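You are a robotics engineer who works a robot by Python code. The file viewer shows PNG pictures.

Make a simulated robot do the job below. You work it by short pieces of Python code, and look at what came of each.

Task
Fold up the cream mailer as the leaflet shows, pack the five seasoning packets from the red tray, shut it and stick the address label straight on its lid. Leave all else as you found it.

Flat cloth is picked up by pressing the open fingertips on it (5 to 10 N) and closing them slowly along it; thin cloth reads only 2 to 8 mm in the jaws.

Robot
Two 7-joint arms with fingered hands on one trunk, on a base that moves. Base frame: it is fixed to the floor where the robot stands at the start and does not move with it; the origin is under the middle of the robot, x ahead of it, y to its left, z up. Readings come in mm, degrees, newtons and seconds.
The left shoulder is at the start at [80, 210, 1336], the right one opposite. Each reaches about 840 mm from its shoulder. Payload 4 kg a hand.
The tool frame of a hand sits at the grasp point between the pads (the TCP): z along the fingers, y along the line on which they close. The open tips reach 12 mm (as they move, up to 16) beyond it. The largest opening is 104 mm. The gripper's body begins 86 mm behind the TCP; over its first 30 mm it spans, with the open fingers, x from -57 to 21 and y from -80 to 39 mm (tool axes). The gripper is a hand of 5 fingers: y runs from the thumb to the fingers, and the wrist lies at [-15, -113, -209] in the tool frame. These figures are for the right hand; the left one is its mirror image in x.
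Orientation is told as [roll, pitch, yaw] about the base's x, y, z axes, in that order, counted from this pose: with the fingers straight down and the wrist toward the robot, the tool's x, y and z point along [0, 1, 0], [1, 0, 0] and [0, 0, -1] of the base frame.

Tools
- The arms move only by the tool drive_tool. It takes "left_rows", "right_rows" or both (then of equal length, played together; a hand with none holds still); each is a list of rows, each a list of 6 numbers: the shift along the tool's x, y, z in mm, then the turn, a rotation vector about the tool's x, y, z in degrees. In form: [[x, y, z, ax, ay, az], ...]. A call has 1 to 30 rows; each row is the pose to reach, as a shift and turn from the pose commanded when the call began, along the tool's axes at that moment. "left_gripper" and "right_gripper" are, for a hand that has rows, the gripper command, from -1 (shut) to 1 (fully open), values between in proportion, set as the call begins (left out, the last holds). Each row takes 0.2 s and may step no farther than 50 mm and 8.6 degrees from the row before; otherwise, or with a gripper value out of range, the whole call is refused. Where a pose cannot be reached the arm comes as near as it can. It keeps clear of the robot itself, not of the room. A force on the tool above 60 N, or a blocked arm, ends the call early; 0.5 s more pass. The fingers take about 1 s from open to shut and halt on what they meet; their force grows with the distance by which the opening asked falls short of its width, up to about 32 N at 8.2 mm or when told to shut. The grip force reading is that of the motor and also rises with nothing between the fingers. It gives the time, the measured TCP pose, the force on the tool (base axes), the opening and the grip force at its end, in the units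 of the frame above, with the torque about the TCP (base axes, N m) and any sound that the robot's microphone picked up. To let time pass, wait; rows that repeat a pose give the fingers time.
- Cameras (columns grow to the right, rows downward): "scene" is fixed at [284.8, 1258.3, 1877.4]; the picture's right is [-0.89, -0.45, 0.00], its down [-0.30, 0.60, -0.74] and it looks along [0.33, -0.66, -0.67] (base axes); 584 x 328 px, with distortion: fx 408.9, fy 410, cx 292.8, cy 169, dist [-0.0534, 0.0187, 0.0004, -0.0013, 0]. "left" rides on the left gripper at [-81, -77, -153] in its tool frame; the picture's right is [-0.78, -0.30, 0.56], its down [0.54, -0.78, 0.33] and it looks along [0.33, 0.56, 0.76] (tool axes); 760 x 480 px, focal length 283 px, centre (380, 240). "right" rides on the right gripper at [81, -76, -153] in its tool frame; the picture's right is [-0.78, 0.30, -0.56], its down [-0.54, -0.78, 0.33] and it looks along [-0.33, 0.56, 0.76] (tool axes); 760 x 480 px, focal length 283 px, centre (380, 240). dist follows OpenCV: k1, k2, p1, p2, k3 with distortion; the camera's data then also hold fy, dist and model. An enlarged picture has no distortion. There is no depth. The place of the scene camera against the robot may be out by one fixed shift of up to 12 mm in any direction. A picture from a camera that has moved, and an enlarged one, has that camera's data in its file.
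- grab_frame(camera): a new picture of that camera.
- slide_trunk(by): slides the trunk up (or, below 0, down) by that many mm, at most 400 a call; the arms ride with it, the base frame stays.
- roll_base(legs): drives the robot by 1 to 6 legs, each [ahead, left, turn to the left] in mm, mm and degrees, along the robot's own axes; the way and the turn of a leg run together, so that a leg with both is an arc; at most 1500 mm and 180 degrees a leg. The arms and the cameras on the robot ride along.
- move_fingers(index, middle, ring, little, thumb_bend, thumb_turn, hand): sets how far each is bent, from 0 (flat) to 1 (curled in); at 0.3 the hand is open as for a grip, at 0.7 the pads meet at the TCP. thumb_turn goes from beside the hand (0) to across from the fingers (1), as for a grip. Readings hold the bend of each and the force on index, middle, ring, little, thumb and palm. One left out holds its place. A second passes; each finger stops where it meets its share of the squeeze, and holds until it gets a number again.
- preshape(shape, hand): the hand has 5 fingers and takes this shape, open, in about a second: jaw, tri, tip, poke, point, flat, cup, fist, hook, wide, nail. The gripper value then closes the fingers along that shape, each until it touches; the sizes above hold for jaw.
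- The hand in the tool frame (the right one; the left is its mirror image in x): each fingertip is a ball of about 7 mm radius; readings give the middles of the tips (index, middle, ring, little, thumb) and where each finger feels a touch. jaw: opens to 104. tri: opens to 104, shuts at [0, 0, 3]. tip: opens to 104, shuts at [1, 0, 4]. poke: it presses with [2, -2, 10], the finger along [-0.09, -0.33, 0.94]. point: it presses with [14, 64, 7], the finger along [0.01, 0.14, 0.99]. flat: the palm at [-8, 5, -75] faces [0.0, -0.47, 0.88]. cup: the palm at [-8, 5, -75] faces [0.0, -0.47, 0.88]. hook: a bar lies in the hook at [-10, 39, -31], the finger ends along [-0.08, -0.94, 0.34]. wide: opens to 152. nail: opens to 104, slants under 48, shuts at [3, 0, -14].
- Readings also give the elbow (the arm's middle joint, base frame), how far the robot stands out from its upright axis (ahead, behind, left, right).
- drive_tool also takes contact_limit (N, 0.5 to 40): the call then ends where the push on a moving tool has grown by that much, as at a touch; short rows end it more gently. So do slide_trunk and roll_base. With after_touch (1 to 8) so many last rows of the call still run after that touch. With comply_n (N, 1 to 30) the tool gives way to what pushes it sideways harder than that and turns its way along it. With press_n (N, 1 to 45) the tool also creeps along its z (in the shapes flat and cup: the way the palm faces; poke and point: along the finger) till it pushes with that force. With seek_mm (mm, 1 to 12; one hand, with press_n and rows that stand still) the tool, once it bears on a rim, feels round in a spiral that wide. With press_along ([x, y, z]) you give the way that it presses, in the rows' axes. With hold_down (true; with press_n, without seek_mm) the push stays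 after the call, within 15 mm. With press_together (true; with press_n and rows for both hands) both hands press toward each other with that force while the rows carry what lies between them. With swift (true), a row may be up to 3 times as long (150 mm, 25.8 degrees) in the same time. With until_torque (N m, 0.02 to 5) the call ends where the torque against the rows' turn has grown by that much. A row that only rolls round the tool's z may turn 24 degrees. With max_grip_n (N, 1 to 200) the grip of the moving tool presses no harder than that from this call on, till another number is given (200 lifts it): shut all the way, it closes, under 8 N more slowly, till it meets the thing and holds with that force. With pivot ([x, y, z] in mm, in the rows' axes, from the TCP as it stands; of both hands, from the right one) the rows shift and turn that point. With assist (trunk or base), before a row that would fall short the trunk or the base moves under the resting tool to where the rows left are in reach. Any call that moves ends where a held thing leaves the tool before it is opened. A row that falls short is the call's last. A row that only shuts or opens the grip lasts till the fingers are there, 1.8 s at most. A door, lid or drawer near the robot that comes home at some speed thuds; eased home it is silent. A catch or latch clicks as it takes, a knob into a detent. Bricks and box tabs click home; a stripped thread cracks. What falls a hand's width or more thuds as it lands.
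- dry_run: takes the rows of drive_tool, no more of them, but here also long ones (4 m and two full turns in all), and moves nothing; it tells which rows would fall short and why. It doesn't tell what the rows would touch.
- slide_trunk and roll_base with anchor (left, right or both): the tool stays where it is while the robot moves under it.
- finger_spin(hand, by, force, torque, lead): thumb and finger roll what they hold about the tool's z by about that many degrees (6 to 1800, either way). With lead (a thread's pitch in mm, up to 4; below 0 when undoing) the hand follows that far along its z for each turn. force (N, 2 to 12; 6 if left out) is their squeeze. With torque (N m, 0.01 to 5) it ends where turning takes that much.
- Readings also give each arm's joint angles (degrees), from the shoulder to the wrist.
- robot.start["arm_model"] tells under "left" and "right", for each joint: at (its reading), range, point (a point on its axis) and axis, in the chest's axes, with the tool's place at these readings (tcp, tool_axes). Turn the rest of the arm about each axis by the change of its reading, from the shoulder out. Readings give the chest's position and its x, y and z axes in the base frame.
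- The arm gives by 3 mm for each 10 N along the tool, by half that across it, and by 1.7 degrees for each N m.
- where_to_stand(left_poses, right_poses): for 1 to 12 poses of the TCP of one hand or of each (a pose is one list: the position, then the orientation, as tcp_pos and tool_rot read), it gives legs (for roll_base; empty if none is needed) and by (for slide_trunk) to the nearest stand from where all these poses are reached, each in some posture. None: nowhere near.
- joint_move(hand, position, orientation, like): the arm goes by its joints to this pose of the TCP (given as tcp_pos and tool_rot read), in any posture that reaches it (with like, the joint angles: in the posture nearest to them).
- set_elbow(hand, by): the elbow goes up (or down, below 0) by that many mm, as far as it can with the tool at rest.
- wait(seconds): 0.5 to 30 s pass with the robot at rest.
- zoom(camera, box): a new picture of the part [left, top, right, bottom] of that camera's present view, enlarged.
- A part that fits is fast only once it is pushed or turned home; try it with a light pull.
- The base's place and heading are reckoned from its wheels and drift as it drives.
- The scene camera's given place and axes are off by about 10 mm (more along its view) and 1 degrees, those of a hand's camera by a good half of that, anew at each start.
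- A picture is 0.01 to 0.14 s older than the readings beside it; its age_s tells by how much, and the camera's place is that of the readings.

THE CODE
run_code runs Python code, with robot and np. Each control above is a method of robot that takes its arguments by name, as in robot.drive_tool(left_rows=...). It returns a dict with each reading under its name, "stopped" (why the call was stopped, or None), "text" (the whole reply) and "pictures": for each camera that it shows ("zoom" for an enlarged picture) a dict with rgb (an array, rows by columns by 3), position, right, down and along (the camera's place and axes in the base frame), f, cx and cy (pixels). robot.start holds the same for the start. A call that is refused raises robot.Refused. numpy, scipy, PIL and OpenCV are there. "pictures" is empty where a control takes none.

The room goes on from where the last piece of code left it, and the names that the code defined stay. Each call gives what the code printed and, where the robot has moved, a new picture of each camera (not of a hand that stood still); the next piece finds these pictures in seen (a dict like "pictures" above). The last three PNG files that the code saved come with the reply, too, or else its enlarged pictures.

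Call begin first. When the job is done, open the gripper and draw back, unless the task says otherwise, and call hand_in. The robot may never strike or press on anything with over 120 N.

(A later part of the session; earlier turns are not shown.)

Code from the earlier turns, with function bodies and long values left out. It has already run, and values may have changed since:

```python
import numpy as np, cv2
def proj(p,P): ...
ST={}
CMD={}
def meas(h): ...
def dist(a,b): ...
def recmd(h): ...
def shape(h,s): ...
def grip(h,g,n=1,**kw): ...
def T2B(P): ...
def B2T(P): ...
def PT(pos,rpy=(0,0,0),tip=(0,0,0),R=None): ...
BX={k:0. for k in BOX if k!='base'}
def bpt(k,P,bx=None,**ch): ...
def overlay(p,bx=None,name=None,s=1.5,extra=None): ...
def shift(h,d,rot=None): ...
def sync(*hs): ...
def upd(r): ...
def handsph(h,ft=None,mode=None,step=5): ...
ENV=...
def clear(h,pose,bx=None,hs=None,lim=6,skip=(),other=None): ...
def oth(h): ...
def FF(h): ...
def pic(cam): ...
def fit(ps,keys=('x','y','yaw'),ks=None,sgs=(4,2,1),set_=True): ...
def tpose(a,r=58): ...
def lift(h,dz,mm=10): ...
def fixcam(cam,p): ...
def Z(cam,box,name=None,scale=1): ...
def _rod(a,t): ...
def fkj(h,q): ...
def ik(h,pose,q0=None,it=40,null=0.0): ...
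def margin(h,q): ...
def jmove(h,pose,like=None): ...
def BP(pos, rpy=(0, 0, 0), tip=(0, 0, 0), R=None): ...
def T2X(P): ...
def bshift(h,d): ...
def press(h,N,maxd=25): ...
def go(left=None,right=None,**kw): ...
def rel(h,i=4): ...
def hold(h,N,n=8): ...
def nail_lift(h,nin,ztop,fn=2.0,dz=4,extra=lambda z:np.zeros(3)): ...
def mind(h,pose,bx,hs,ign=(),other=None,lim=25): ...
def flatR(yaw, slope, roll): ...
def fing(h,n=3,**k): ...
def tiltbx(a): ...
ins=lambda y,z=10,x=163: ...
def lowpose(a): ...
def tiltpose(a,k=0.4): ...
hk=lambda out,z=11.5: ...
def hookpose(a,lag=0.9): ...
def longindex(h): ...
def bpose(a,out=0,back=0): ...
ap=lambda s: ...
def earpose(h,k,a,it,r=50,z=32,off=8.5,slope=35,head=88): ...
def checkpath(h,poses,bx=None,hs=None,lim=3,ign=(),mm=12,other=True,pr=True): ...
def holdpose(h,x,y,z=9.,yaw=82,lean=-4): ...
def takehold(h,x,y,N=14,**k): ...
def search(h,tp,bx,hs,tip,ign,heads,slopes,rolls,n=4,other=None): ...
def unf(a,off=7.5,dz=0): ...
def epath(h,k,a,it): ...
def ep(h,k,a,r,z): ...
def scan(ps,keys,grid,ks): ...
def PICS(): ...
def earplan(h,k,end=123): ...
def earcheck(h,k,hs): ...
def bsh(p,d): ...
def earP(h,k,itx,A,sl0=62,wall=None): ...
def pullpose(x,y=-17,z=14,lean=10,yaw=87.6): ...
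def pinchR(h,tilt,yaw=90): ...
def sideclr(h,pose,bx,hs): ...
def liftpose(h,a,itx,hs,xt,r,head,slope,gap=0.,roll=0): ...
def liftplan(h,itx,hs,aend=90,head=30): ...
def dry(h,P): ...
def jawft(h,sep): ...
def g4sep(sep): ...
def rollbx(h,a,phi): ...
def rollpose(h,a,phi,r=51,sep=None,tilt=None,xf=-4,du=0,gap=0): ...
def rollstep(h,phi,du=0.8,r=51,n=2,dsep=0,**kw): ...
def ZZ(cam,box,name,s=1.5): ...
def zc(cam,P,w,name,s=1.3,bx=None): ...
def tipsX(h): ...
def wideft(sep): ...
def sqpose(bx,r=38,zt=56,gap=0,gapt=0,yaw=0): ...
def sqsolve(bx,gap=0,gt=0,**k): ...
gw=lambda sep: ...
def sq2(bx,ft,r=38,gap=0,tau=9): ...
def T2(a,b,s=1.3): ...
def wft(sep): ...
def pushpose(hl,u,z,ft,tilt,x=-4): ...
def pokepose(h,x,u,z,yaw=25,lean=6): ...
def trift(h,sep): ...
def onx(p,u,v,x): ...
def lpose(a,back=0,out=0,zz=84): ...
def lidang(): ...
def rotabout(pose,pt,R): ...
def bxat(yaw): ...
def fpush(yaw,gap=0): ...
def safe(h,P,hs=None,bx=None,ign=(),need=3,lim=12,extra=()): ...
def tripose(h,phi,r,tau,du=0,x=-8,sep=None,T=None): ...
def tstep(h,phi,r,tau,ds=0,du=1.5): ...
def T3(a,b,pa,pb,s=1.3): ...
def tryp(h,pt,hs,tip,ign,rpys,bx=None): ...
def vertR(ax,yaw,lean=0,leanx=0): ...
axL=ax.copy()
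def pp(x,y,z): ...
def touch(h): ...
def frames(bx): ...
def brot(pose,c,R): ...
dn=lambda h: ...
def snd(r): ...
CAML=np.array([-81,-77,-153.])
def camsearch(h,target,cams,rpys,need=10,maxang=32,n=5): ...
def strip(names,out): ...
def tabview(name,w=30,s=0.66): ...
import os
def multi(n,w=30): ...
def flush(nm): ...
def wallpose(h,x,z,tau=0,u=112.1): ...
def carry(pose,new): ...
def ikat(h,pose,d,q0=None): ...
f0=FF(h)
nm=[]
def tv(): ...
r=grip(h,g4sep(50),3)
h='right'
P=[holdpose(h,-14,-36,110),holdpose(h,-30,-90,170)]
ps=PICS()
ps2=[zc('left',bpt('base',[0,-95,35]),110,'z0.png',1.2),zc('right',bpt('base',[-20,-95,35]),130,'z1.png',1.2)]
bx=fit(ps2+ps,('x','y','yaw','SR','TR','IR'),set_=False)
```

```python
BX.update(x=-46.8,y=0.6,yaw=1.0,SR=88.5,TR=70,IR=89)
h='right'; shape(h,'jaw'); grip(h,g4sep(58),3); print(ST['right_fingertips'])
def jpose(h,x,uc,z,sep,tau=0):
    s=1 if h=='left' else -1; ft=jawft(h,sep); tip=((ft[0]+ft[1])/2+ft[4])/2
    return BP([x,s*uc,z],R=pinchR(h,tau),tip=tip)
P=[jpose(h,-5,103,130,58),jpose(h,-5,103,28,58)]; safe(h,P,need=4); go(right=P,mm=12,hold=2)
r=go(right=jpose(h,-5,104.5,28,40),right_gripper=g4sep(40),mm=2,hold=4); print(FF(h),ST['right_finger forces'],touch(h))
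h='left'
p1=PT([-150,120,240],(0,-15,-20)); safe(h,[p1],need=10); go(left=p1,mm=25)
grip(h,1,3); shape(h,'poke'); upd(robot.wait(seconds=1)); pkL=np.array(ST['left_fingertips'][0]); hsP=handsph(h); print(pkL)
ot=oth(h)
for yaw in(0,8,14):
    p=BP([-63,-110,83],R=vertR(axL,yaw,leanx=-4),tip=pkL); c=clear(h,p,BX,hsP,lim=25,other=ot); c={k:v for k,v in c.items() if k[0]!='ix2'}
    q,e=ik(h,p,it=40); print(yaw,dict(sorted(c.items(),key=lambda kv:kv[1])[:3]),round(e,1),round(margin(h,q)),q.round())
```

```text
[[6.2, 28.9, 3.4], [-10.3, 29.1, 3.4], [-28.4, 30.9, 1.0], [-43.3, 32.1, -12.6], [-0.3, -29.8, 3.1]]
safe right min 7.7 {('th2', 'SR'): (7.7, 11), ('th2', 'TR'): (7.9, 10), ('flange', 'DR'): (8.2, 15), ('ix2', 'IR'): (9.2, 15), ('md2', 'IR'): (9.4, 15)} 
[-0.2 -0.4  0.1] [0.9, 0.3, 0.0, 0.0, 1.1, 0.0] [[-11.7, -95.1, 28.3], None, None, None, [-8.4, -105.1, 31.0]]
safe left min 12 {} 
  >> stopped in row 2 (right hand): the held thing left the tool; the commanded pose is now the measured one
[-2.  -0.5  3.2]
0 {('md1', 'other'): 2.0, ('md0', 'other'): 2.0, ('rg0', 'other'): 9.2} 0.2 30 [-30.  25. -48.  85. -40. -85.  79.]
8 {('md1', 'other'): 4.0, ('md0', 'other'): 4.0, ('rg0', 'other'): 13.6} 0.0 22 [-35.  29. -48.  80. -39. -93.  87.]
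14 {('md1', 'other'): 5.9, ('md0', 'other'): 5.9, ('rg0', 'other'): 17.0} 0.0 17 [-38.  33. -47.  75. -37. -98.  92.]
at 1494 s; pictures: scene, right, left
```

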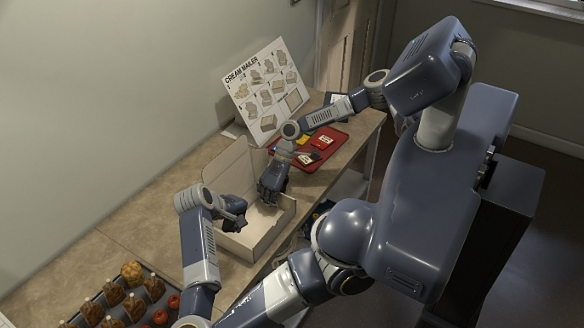

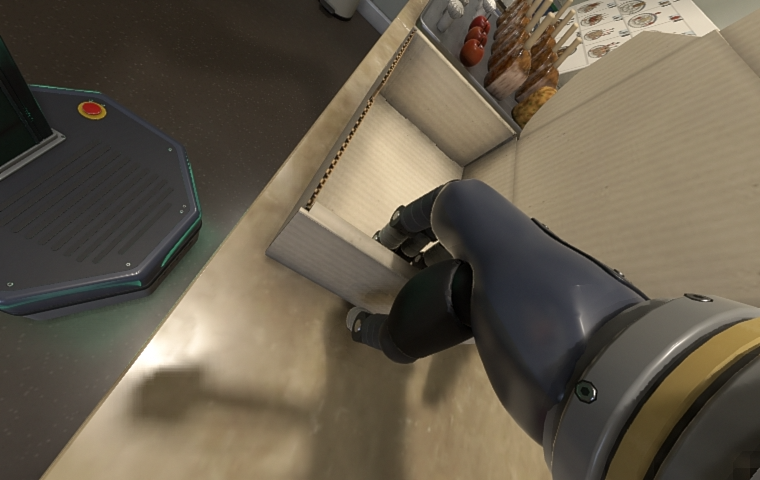

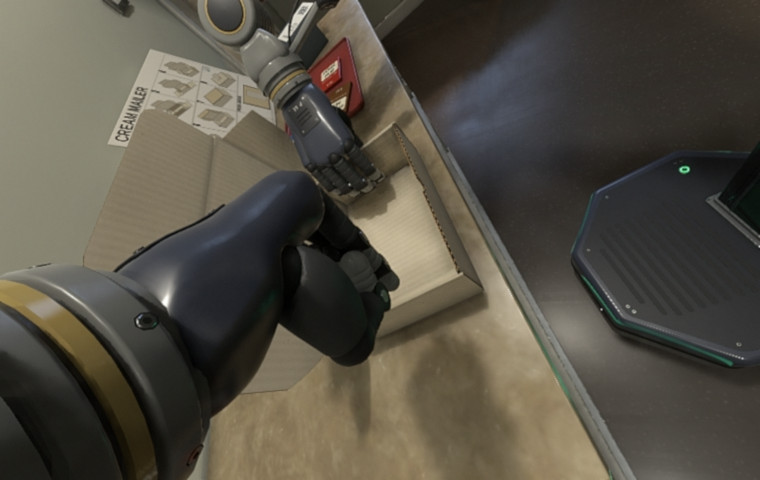

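```python
ps=PICS(); BX.update(SR=90,TR=72,IR=92); bx=fit(ps,('x','y','yaw'))
h='left'; RP=vertR(axL,8,leanx=-4)
def pp(x,y,z): return BP([x,y,z],R=RP,tip=pkL)
P=[PT([-130,100,220],(0,-15,-30)),pp(-95,-30,160),pp(-85,-109,125),pp(-65,-110.5,100),pp(-65,-110.5,88)]
safe(h,P,hsP,need=2,extra=[pp(-65,-110.5,72)])
for i in range(3):
    r=go(left=P,mm=18,hold=2)
    if not r['stopped']: break
    if 'held thing' not in r['text']: raise RuntimeError
    k=int(np.argmin([dist(meas(h),q)[0] for q in P])); P=P[k:]
print(tipsX('left')[0].round(1),FF('left'),FF('right'),ST['right_finger forces'],ST['left_joint angles'])
zc('right',bpt('base',[-62,-112,76]),50,'z0.png',1.0); zc('left',bpt('base',[-62,-112,76]),50,'z1.png',1.0)
```

```text
fit {'x': -44.2, 'y': 12.3, 'yaw': 0.1} score 0.45 n 853
safe left min 6.4 {('md1', 'other'): (6.4, 42), ('md0', 'other'): (6.4, 42), ('ix2', 'TR'): (6.5, 42), ('ix2', 'IR'): (6.5, 42), ('ix2', 'SR'): (9.2, 42)} 
[ -68.3 -111.4   88.3] [0.4 0.  0.1] [-0.3 -0.   0. ] [0.0, 0.1, 0.0, 0.0, 0.1, 0.0] [-22.0, 35.5, -69.3, 84.4, -28.3, -98.8, 93.0]
at 1500 s; pictures: scene, left, z0.png, z1.png
```

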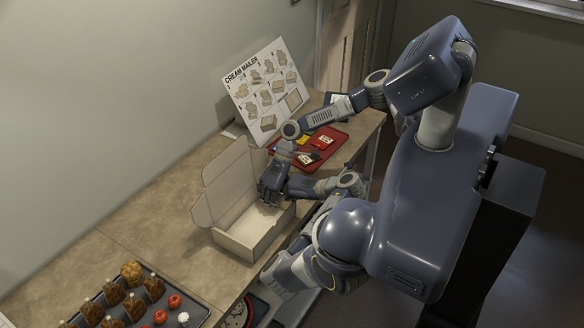

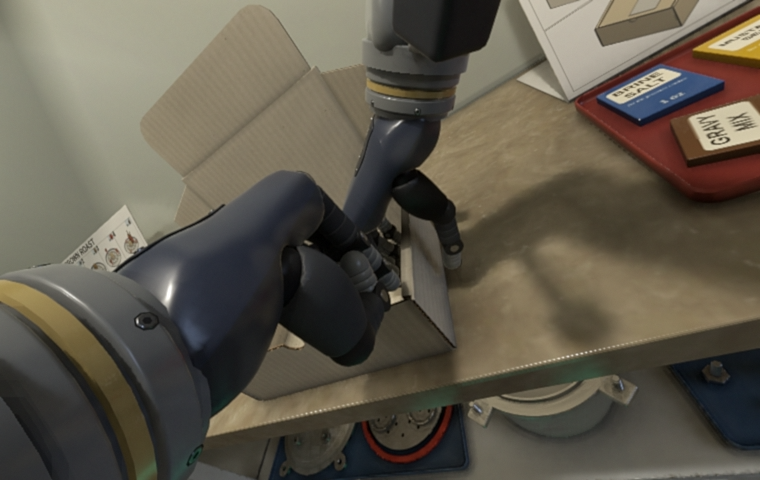

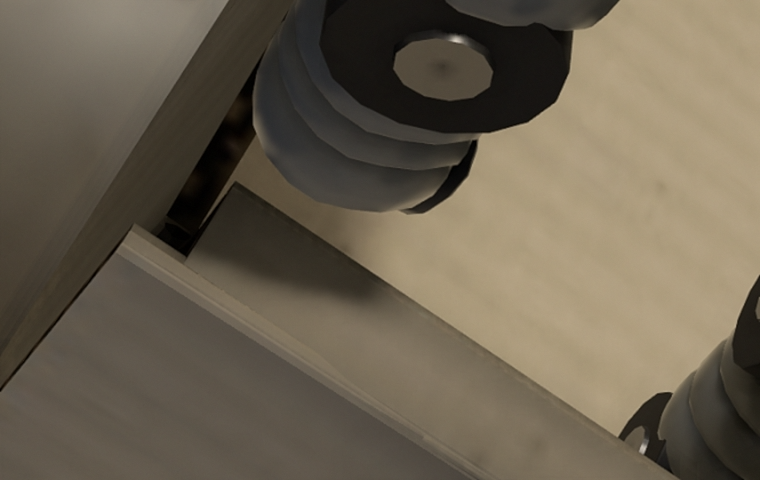

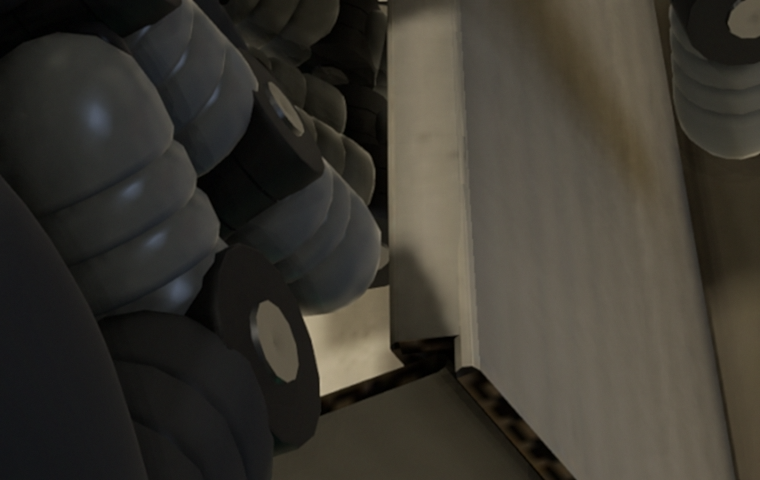

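```python
print(tipsX('right').round(1),ST['right_fingertips']); sync('right')
ps=PICS(); bx=fit(ps,('x','y','yaw','SR','TR','IR'),set_=False); BX.update({k:bx[k] for k in('x','y','yaw')})
h='right'; tp=tipsX(h); d=np.array([0,-124.5-tp[4,1],28-tp[4,2]]); print(d)
r=go(right=bsh(CMD[h],d),mm=2,hold=2); print(FF(h),ST['right_finger forces'],tipsX(h).round(1),touch(h))
h='left'; r=go(left=pp(-62,-110,84),mm=3,hold=2); print(tipsX(h)[0].round(1))
r=go(left=[CMD[h]]*8,press_n=4,press_along=dn(h)); print(r['stopped'],FF('left'),FF('right'),tipsX('left')[0].round(1),touch('left')[:1],ST['right_finger forces'])
zc('right',bpt('base',[-62,-112,76]),50,'z0.png',1.0); zc('left',bpt('base',[-62,-112,76]),50,'z1.png',1.0)
```

```text
[[ -14.3  -96.4   26.2]
 [   2.6  -96.7   25.8]
 [  20.5  -95.2   30.7]
 [  35.2  -92.3   41.6]
 [  -7.8 -138.    27.9]] [[6.1, 20.6, 4.1], [-10.8, 20.1, 4.5], [-28.7, 21.3, -0.5], [-43.4, 24.0, -11.4], [0.2, -21.1, 2.6]]
  sync right [2.1 0.1]
fit {'x': -44.9, 'y': 9.6, 'yaw': 0.1, 'SR': 94.8, 'TR': 74.9, 'IR': 72.6} score 0.42 n 704
[ 0.  11.   0.1]
[-0.1 -0.2  0.2] [0.1, 0.1, 0.0, 0.1, 0.3, 0.0] [[ -13.3  -82.3   26.2]
 [   3.6  -82.6   25.8]
 [  21.5  -81.1   30.7]
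 [  36.2  -78.1   41.6]
 [  -6.8 -123.9   27.9]] []
[ -64.6 -109.3   83.3]
None [-0.5  0.1  2.8] [ 0.2 -0.3  0.1] [ -63.8 -111.2   81.1] [[-60.2, -109.8, 74.1]] [0.0, 0.0, 0.0, 0.0, 0.2, 0.0]
at 1506 s; pictures: scene, right, left, z0.png, z1.png
```

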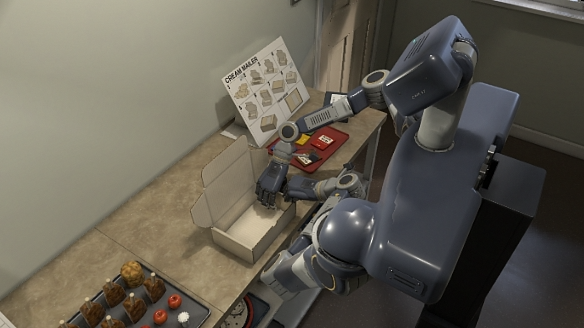

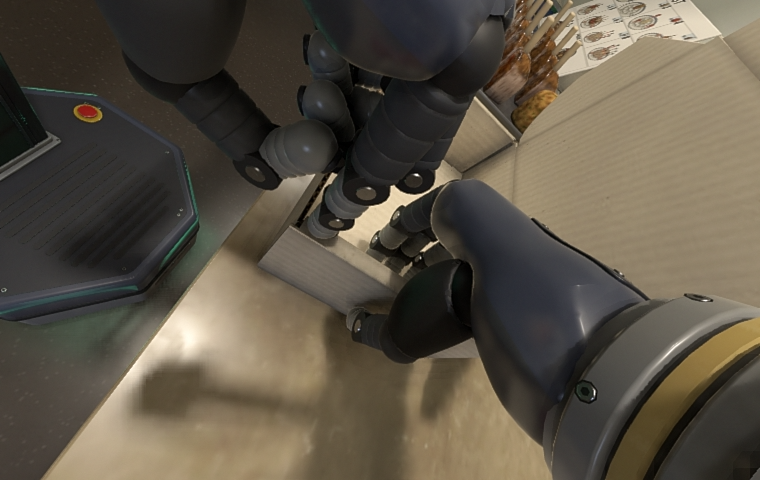

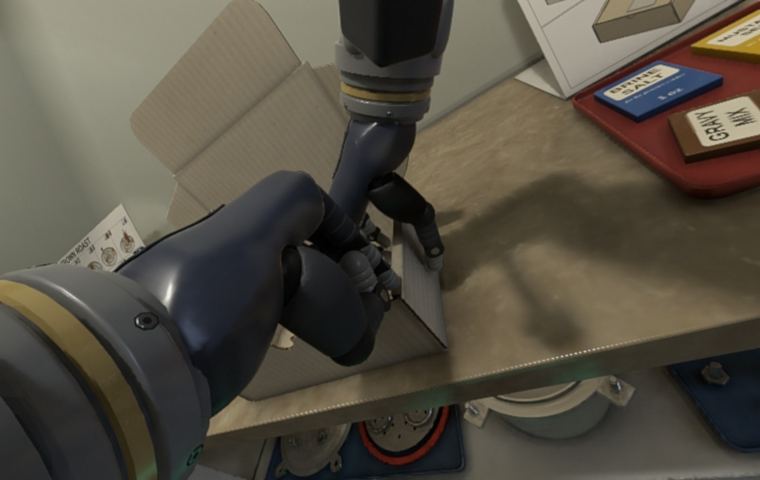

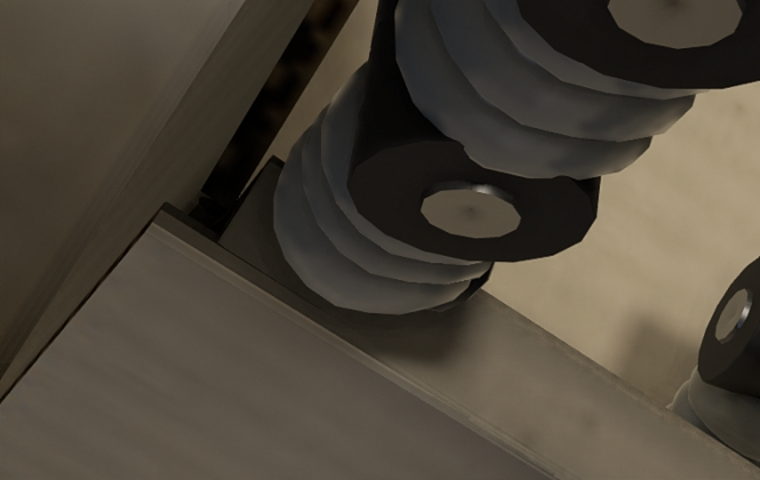

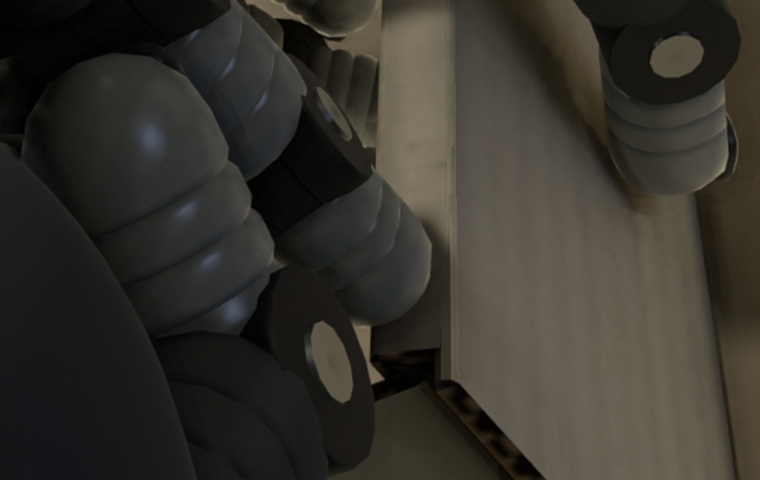

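```python
h='left'; nm=[]
for N in(10,18,26):
    r=go(left=[CMD[h]]*10,press_n=N,press_along=dn(h)); print(N,r['stopped'],FF('left'),FF('right'),tipsX('left')[0].round(1),touch('left')[:1],ST['left_fingertips'][0],ST['right_finger forces'],snd(r))
    zc('left',bpt('base',[-68,-112,71]),26,f'a{N}.png',0.66); nm.append(f'a{N}.png')
    if r['stopped'] or snd(r): break
flush(nm); 
sp_=Z('scene',[140,120,330,300]); uv=np.array(proj(sp_,T2B(bpt('base',[10,-100,25])))).ravel()
def sceneat(P,w,name,s=1.5):
    p=fixcam('scene',robot.grab_frame(camera='scene')['pictures']['scene']); u,v=np.array(proj(p,T2B(P))).ravel(); ZZ('scene',[int(u-w),int(v-w*.6),int(u+w),int(v+w*.6)],name,s)
sceneat(bpt('base',[10,-100,25]),25,'z1.png',1.8)
```

```text
10 None [-2.1  0.6  9.3] [-0.1 -0.2  0. ] [ -65.  -111.2   79.6] [[-59.3, -109.1, 74.7]] [-2.1, 0.0, 2.9] [0.0, 0.0, 0.0, 0.0, 0.5, 0.0] []
18 None [-3.9  2.1 17. ] [-0.2 -1.4  0.6] [ -64.9 -111.6   79. ] [[-59.4, -109.6, 74.5]] [-2.1, 0.0, 2.9] [0.0, 0.1, 0.0, 0.0, 1.7, 0.1] []
26 None [-4.2  0.5 24.5] [ 0.4 -1.  -0. ] [ -62.8 -111.1   78.7] [[-58.9, -109.2, 75.7]] [-2.2, 3.1, 4.6] [0.0, 0.0, 0.0, 0.1, 0.7, 0.0] []
at 1513 s; pictures: scene, z0.png, z1.png
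```

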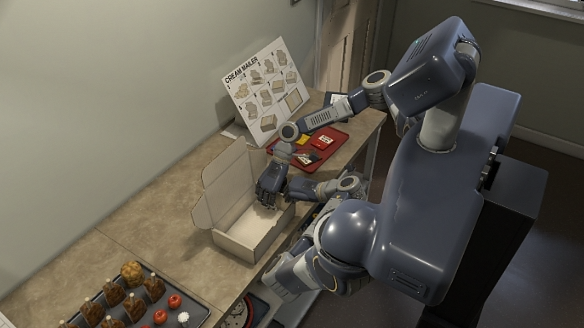

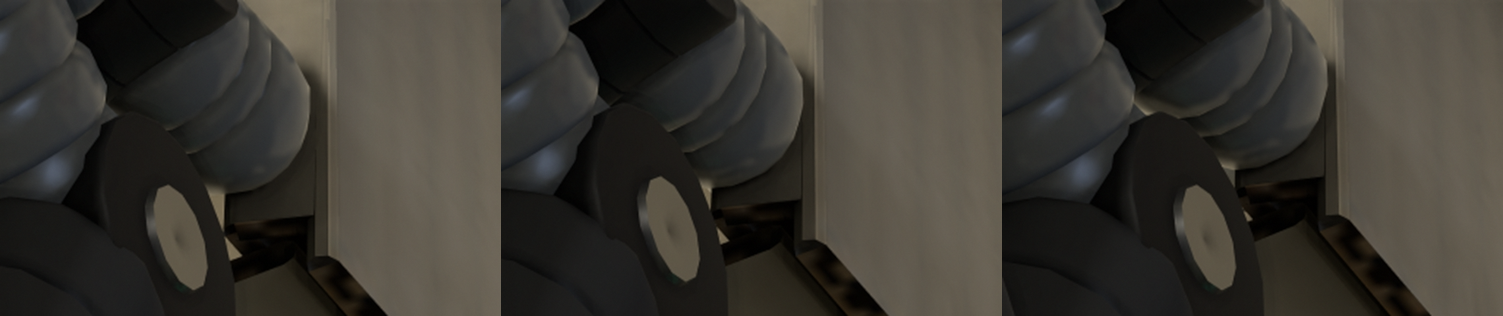

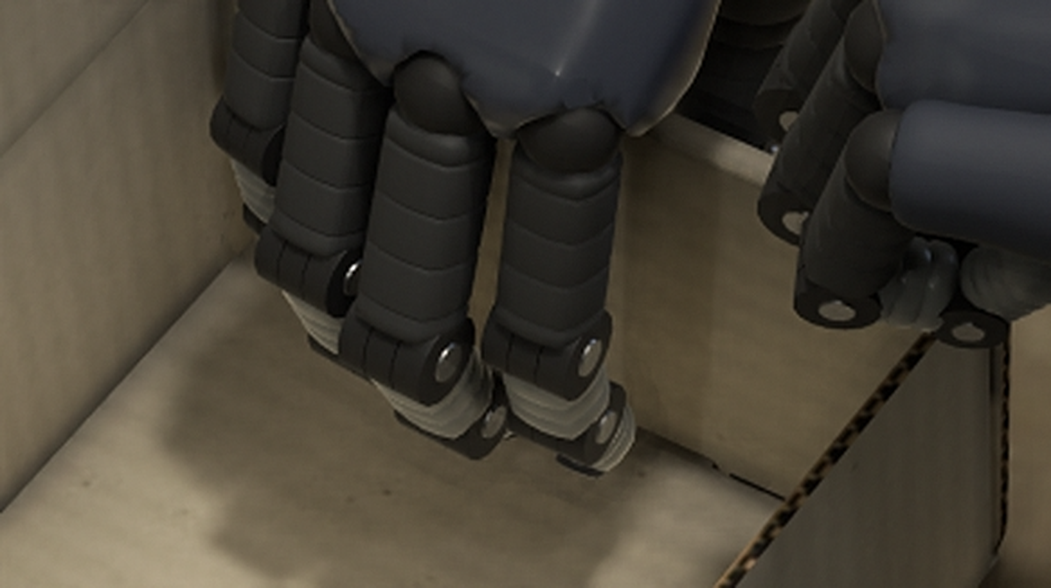

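```python
h='right'; s0=41.5; nm=[]
for sp in(34,29,25,21.5):
    p=bsh(CMD[h],[0,-(s0-sp)/2+0.2,0.3]); s0=sp
    r=go(right=p,right_gripper=g4sep(sp),mm=2,hold=4); ft=np.array(ST['right_fingertips'])
    print(sp,r['stopped'],FF(h),ST['right_finger forces'],'sep',round(ft[1,1]-ft[4,1],1),touch(h),snd(r),'L',FF('left'))
    sceneat(bpt('base',[-25,-104,10]),14,f'a{len(nm)}.png',0.86); nm.append(f'a{len(nm)}.png')
    if r['stopped'] or snd(r): break
flush(nm)
```

```text
34 None [ 0.4 -0.9 -0.7] [0.0, 0.0, 0.1, 0.1, 0.1, 0.1] sep 34.9 [] [] L [-6.2  0.6 26. ]
29 None [-0.  -2.2 -0.1] [0.0, 0.0, 0.3, 0.0, 1.0, 0.0] sep 27.3 [None, None, None, None, [-6.2, -114.1, 29.1]] [] L [-6.   0.4 26.1]
25 None [-0.  -0.6  0. ] [0.4, 0.0, 0.7, 0.8, 1.8, 0.1] sep 24.2 [[-11.8, -103.6, 28.3], None, [20.7, -102.6, 30.2], [36.5, -102.0, 43.1], [-6.9, -113.5, 29.9]] [] L [-4.8 -0.1 24.8]
21.5 None [-0.3  1.   0.1] [3.9, 1.9, 2.6, 1.6, 8.2, 0.1] sep 22.1 [[-13.2, -104.7, 28.5], [3.3, -104.5, 28.9], [21.3, -103.4, 30.2], [36.0, -103.6, 42.9], [-7.0, -114.3, 28.6]] [] L [-4.4 -0.4 24.8]
at 1519 s; pictures: scene, right, z0.png, z1.png
```

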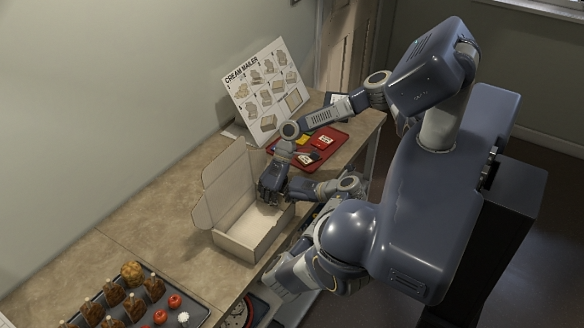

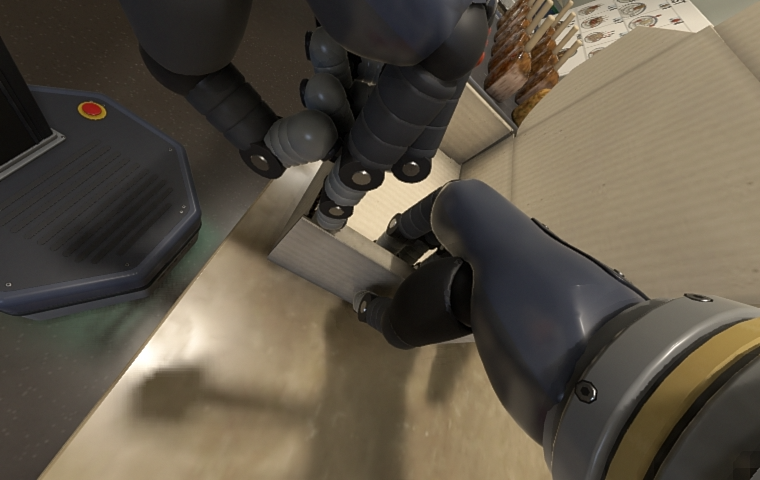

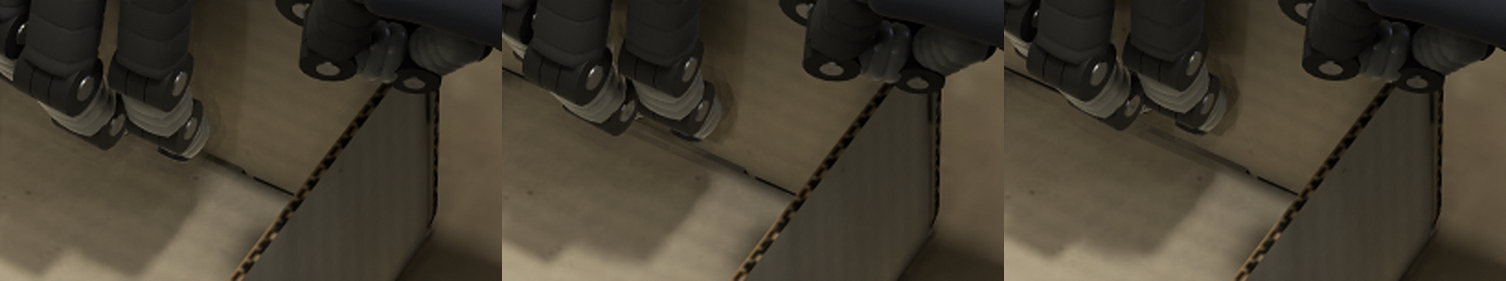

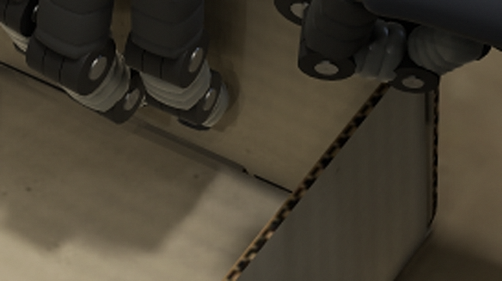

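```python
h='right'; nm=[]
for sp in(18,14):
    r=go(right=bsh(CMD[h],[0,-0.3,0.3]),right_gripper=g4sep(sp),mm=2,hold=4); ft=np.array(ST['right_fingertips'])
    print(sp,r['stopped'],FF(h),ST['right_finger forces'],'sep',round(ft[1,1]-ft[4,1],1),touch(h),snd(r),'L',FF('left'))
    sceneat(bpt('base',[-25,-104,10]),14,f'a{len(nm)}.png',0.86); nm.append(f'a{len(nm)}.png')
    if r['stopped'] or snd(r): break
flush(nm)
```

```text
>> heard: click, click
18 None [ 0.4 -0.4 -2.2] [6.6, 3.4, 2.8, 1.4, 15.0, 0.0] sep 20.5 [[-12.4, -104.1, 26.8], [2.8, -103.3, 27.2], [20.3, -104.3, 30.2], [34.7, -103.2, 42.8], [-7.2, -114.4, 28.7]] ['heard: click, click'] L [-4.5  0.5 23.3]
at 1521 s; pictures: scene, z0.png
```

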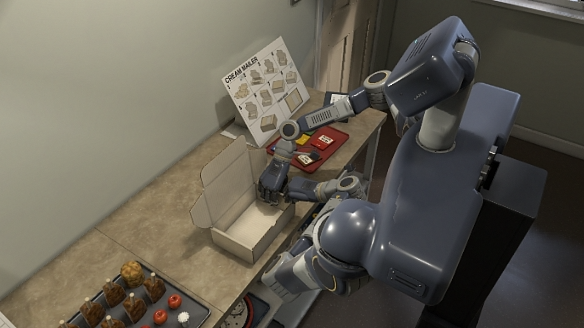

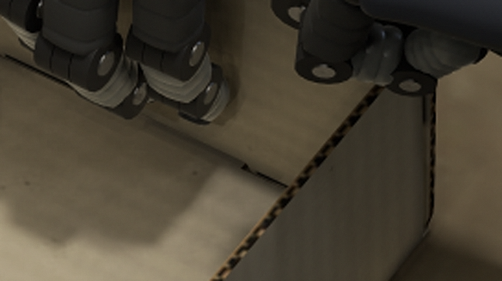

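```python
h='right'
r=grip(h,g4sep(22),3); print(ST['right_finger forces'],snd(r))
r=go(left=[CMD['left']]*6,press_n=27,press_along=dn('left')); print(FF('left'),snd(r))
r=upd(robot.wait(seconds=15)); print(FF('left'),snd(r))
r=grip(h,g4sep(30),4); print(r['stopped'],ST['right_finger forces'],FF('left'),snd(r))
r=grip(h,g4sep(46),3); print(r['stopped'],ST['right_finger forces'],FF('left'),snd(r))
h='left'; recmd(h); lift(h,14,mm=2); print(FF('left'))
go(left=[pp(-70,-108,105),pp(-95,-40,160)],mm=12,hold=1); print(FF('left'),FF('right'))
pv=BP((-90,20,215),(-15,0,-20),tip=CAML); P=[(pv[0]+[0,0,40],pv[1]),pv]; safe(h,P,need=6); go(left=P,mm=20,hold=2)
zc('left',bpt('base',[-39,-107,2]),22,'z0.png',1.0); zc('left',bpt('base',[0,-107,30]),150,'z1.png',1.0)
```

```text
[0.7, 0.6, 0.6, 0.5, 1.9, 0.1] []
[-3.9  0.5 25.8] []
[-3.3  0.  27. ] []
None [0.1, 0.0, 0.0, 0.0, 0.1, 0.1] [-2.9  0.5 27. ] []
None [0.1, 0.0, 0.1, 0.0, 0.0, 0.0] [-3.   0.7 27.2] []
  !off left [5.8 1.5]
[0.5 0.  3.7]
  !off left [7.6 1.7]
[-0.   1.4  0.6] [-0.3 -0.7  0.6]
safe left min 12 {} 
  !off left [8.3 1.8]
at 1548 s; pictures: scene, right, left, z0.png, z1.png
```

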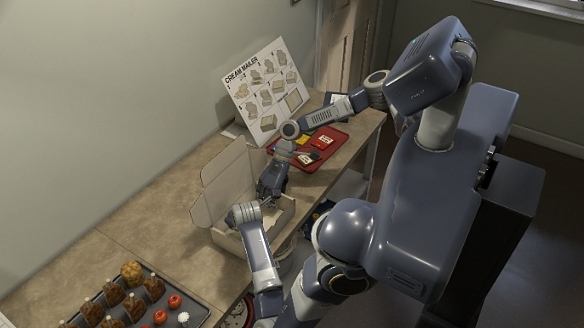

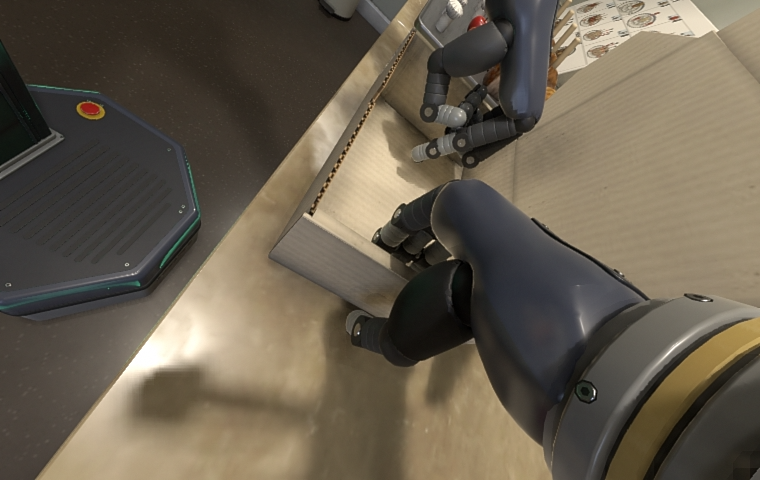

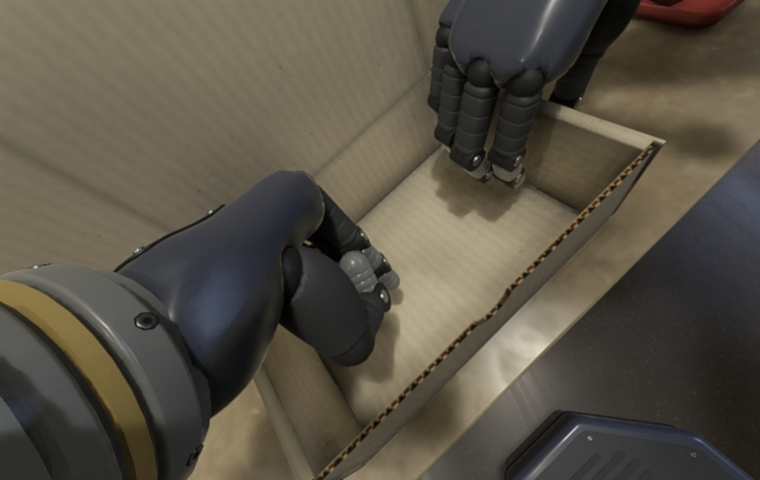

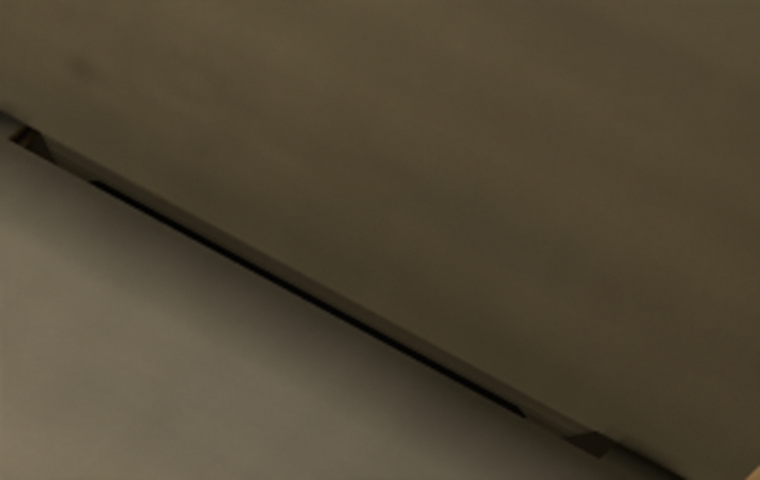

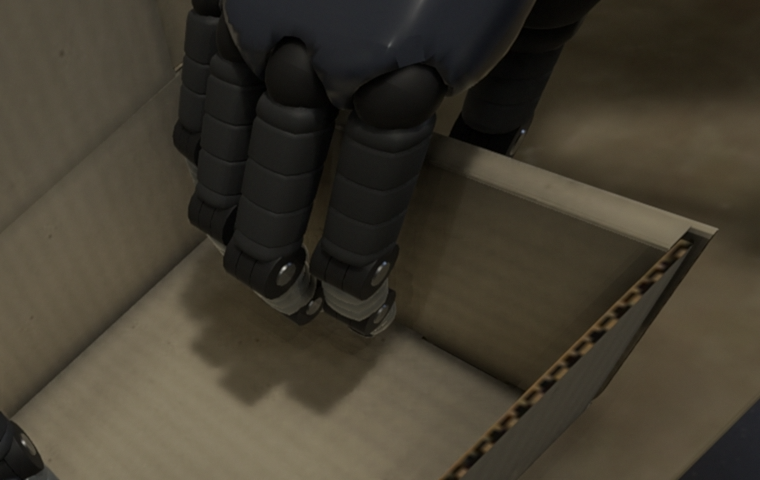

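```python
sync('left','right'); BX.update(TR=90,IR=90,SR=90)
h='left'; p=shift(h,[0,30,70]); safe(h,[p],need=6); go(left=p,mm=15)
h='right'; P=[shift(h,[0,0,70]),shift(h,[-15,0,100])]; safe(h,P,need=4); go(right=P,mm=12,hold=1)
h='left'; RP=vertR(axL,-35,leanx=0)
P=[pp(-5,108,140),pp(-5,110.5,92)]; safe(h,P,hsP,need=5,extra=[pp(-5,110.5,72)]); go(left=P,mm=15,hold=2); sync('left')
ps=PICS(); bx=fit(ps,('x','y','yaw'))
print(tipsX(h)[0].round(1))
zc('right',bpt('base',[-39,107,2]),18,'z0.png',0.9); zc('left',bpt('base',[-5,112,76]),50,'z1.png',1.0)
```

```text
sync left [8.  1.8]
  sync right [2.2 0.2]
safe left min 12 {} 
safe right min 8.2 {('flange', 'DR'): (8.2, 0), ('th2', 'SR'): (11.2, 0), ('th2', 'TR'): (11.4, 3)} 
safe left min 11.3 {('ix2', 'TL'): (11.3, 11), ('ix2', 'IL'): (11.3, 11)} 
  sync left [2.6 0.5]
fit {'x': -41.1, 'y': 12.6, 'yaw': 1.1} score 0.46 n 1050
[ -9.6 106.4  92.2]
at 1556 s; pictures: scene, right, left, z0.png, z1.png
```

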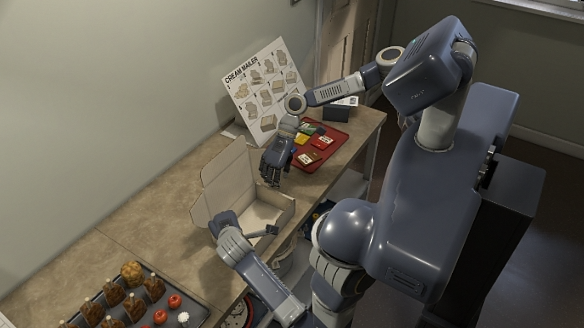

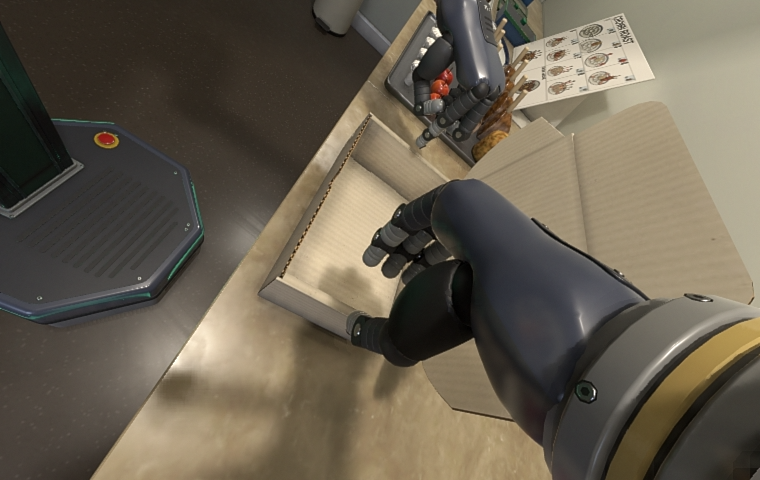

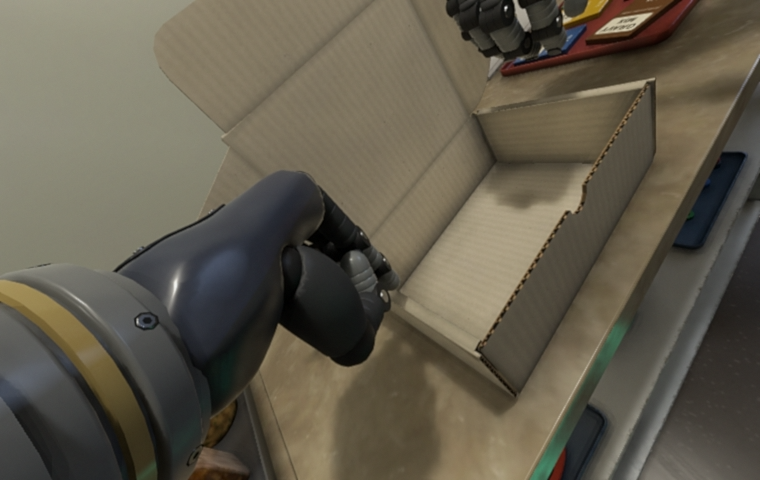

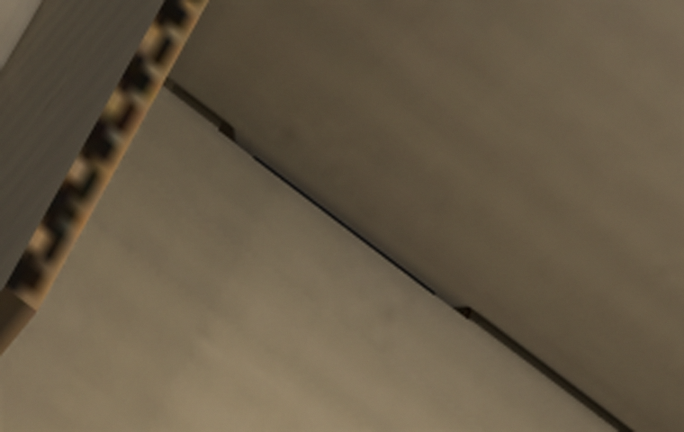

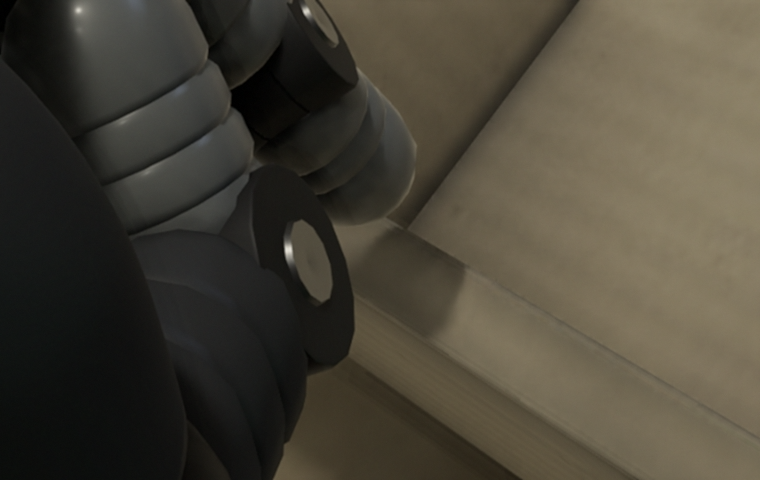

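```python
h='left'; RP=vertR(axL,-8,leanx=0)
P=[pp(-8,110.5,92),pp(-8,110.5,84)]; safe(h,P,hsP,need=2,ign=[('ix2','*')],extra=[pp(-8,110.5,72)]); go(left=P,mm=6,deg=4,hold=2); print(tipsX(h)[0].round(1))
r=go(left=[CMD[h]]*8,press_n=4,press_along=dn(h)); print(r['stopped'],FF('left'),tipsX('left')[0].round(1),touch('left')[:1])
zc('left',bpt('base',[-5,112,76]),50,'z1.png',1.0)
```

```text
safe left min 12 {} 
[ -6.7 108.   84.6]
None [-0.2 -0.3  2.3] [ -6.2 108.8  79.5] [[-1.4, 108.5, 74.1]]
at 1561 s; pictures: scene, left, z1.png
```

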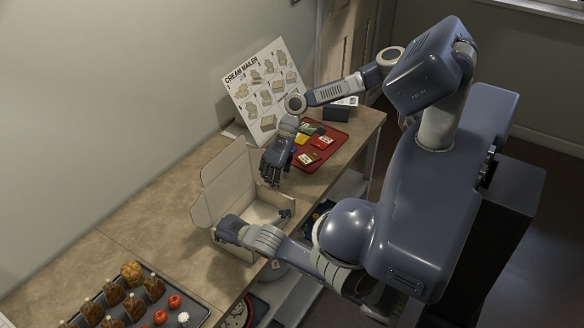

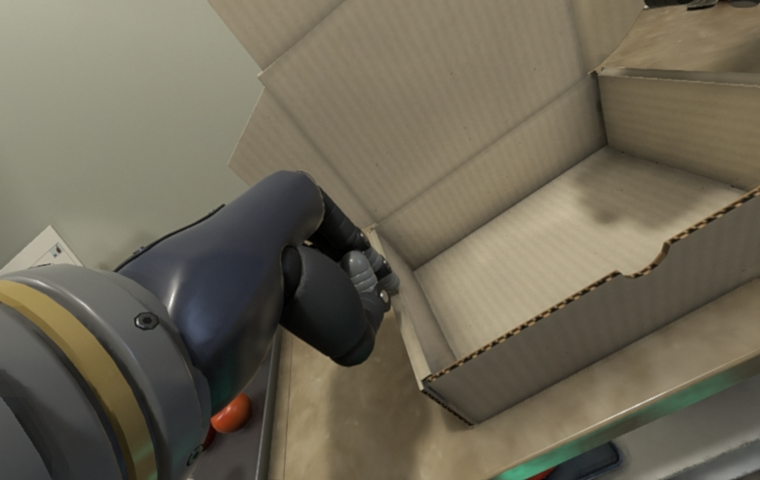

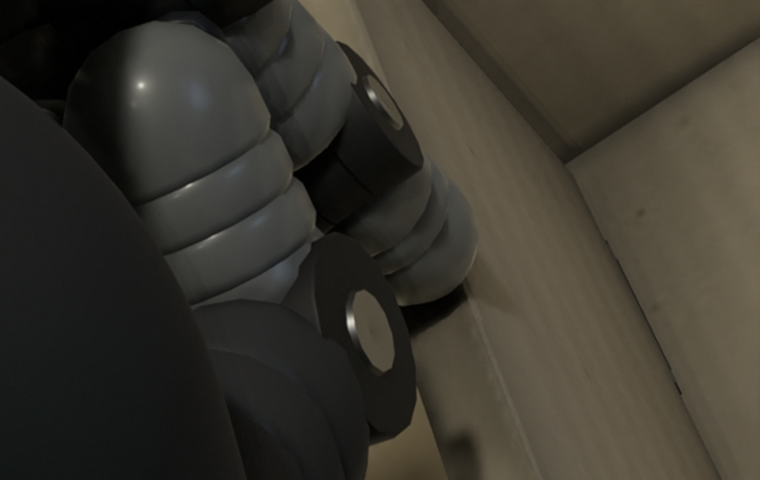

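```python
h='left'; nm=[]
for N in(12,19,26):
    r=go(left=[CMD[h]]*10,press_n=N,press_along=dn(h)); print(N,r['stopped'],FF('left'),tipsX('left')[0].round(1),touch('left')[:1],ST['left_fingertips'][0],snd(r))
    zc('right',bpt('base',[-39,107,2]),18,f'a{N}.png',0.66); nm.append(f'a{N}.png')
    if r['stopped']: break
flush(nm)
```

```text
12 None [-2.5 -0.5 10.9] [ -7.  108.6  78.4] [[-1.2, 108.0, 72.6]] [-2.2, -0.3, 3.1] []
19 None [-3.6 -0.6 17.8] [ -6.8 109.3  77.9] [[-1.0, 110.9, 72.9]] [-2.2, -0.3, 3.1] []
26 None [-4.5 -0.9 25.1] [ -6.4 108.7  78.3] [[-0.8, 113.4, 72.5]] [-2.6, 0.7, 3.1] []
at 1568 s; pictures: scene, z0.png
```

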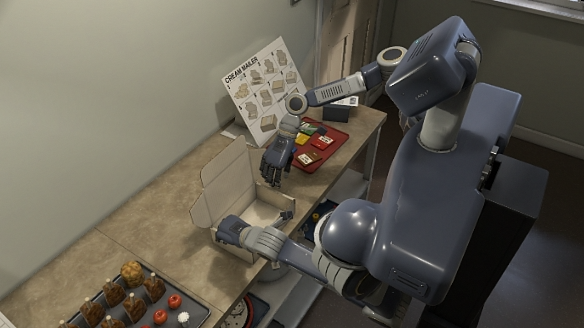

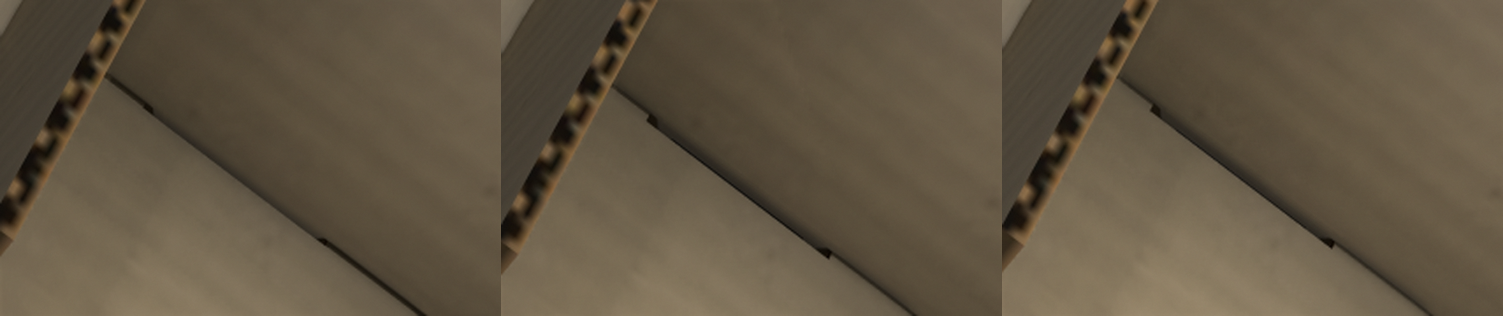

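```python
h='left'; r=upd(robot.wait(seconds=12)); print(FF(h),snd(r))
lift(h,14,mm=2); print(FF(h)); sync(h)
P=[shift(h,[0,0,40]),PT([-150,170,230],(0,-15,-30))]; safe(h,P,need=6); go(left=P,mm=20,hold=1)
BX.update(TL=90,IL=90)
ps=PICS(); bx=fit(ps,('x','y','yaw','F','B','lid','DL','DR'))
zc('right',bpt('base',[-20,107,2]),40,'z0.png',0.9); zc('left',bpt('base',[0,-107,2]),40,'z1.png',0.9)
print(ENV)
```

```text
[-2.4 -1.1 25.9] []
  !off left [5.9 0.4]
[0.2 0.  2.2]
  sync left [5.4 0.4]
safe left min 7.6 {('ix2', 'TL'): (7.6, 0), ('ix2', 'IL'): (7.6, 0), ('ix2', 'SL'): (10.1, 0)} 
fit {'x': -42.6, 'y': 12.3, 'yaw': 1.2, 'F': 92.0, 'B': 87.8, 'lid': -1.5, 'DL': -4.0, 'DR': 20.8} score 0.45 n 1085
{'table': ([-145.5, -790, -900], [400, 2000, 0]), 'wall': ([394, -2000, -900], [900, 2000, 2000]), 'roast': ([-70, 298, 0], [230, 800, 20]), 'roast2': ([30, 305, 0], [230, 800, 100]), 'tray': ([-90, -600, 0], [165, -305, 16]), 'leaflet': ([178, -730, 0], [400, -305, 150]), 'leaflet2': ([255, -730, 150], [400, -305, 275])}
at 1585 s; pictures: scene, left, z0.png, z1.png
```

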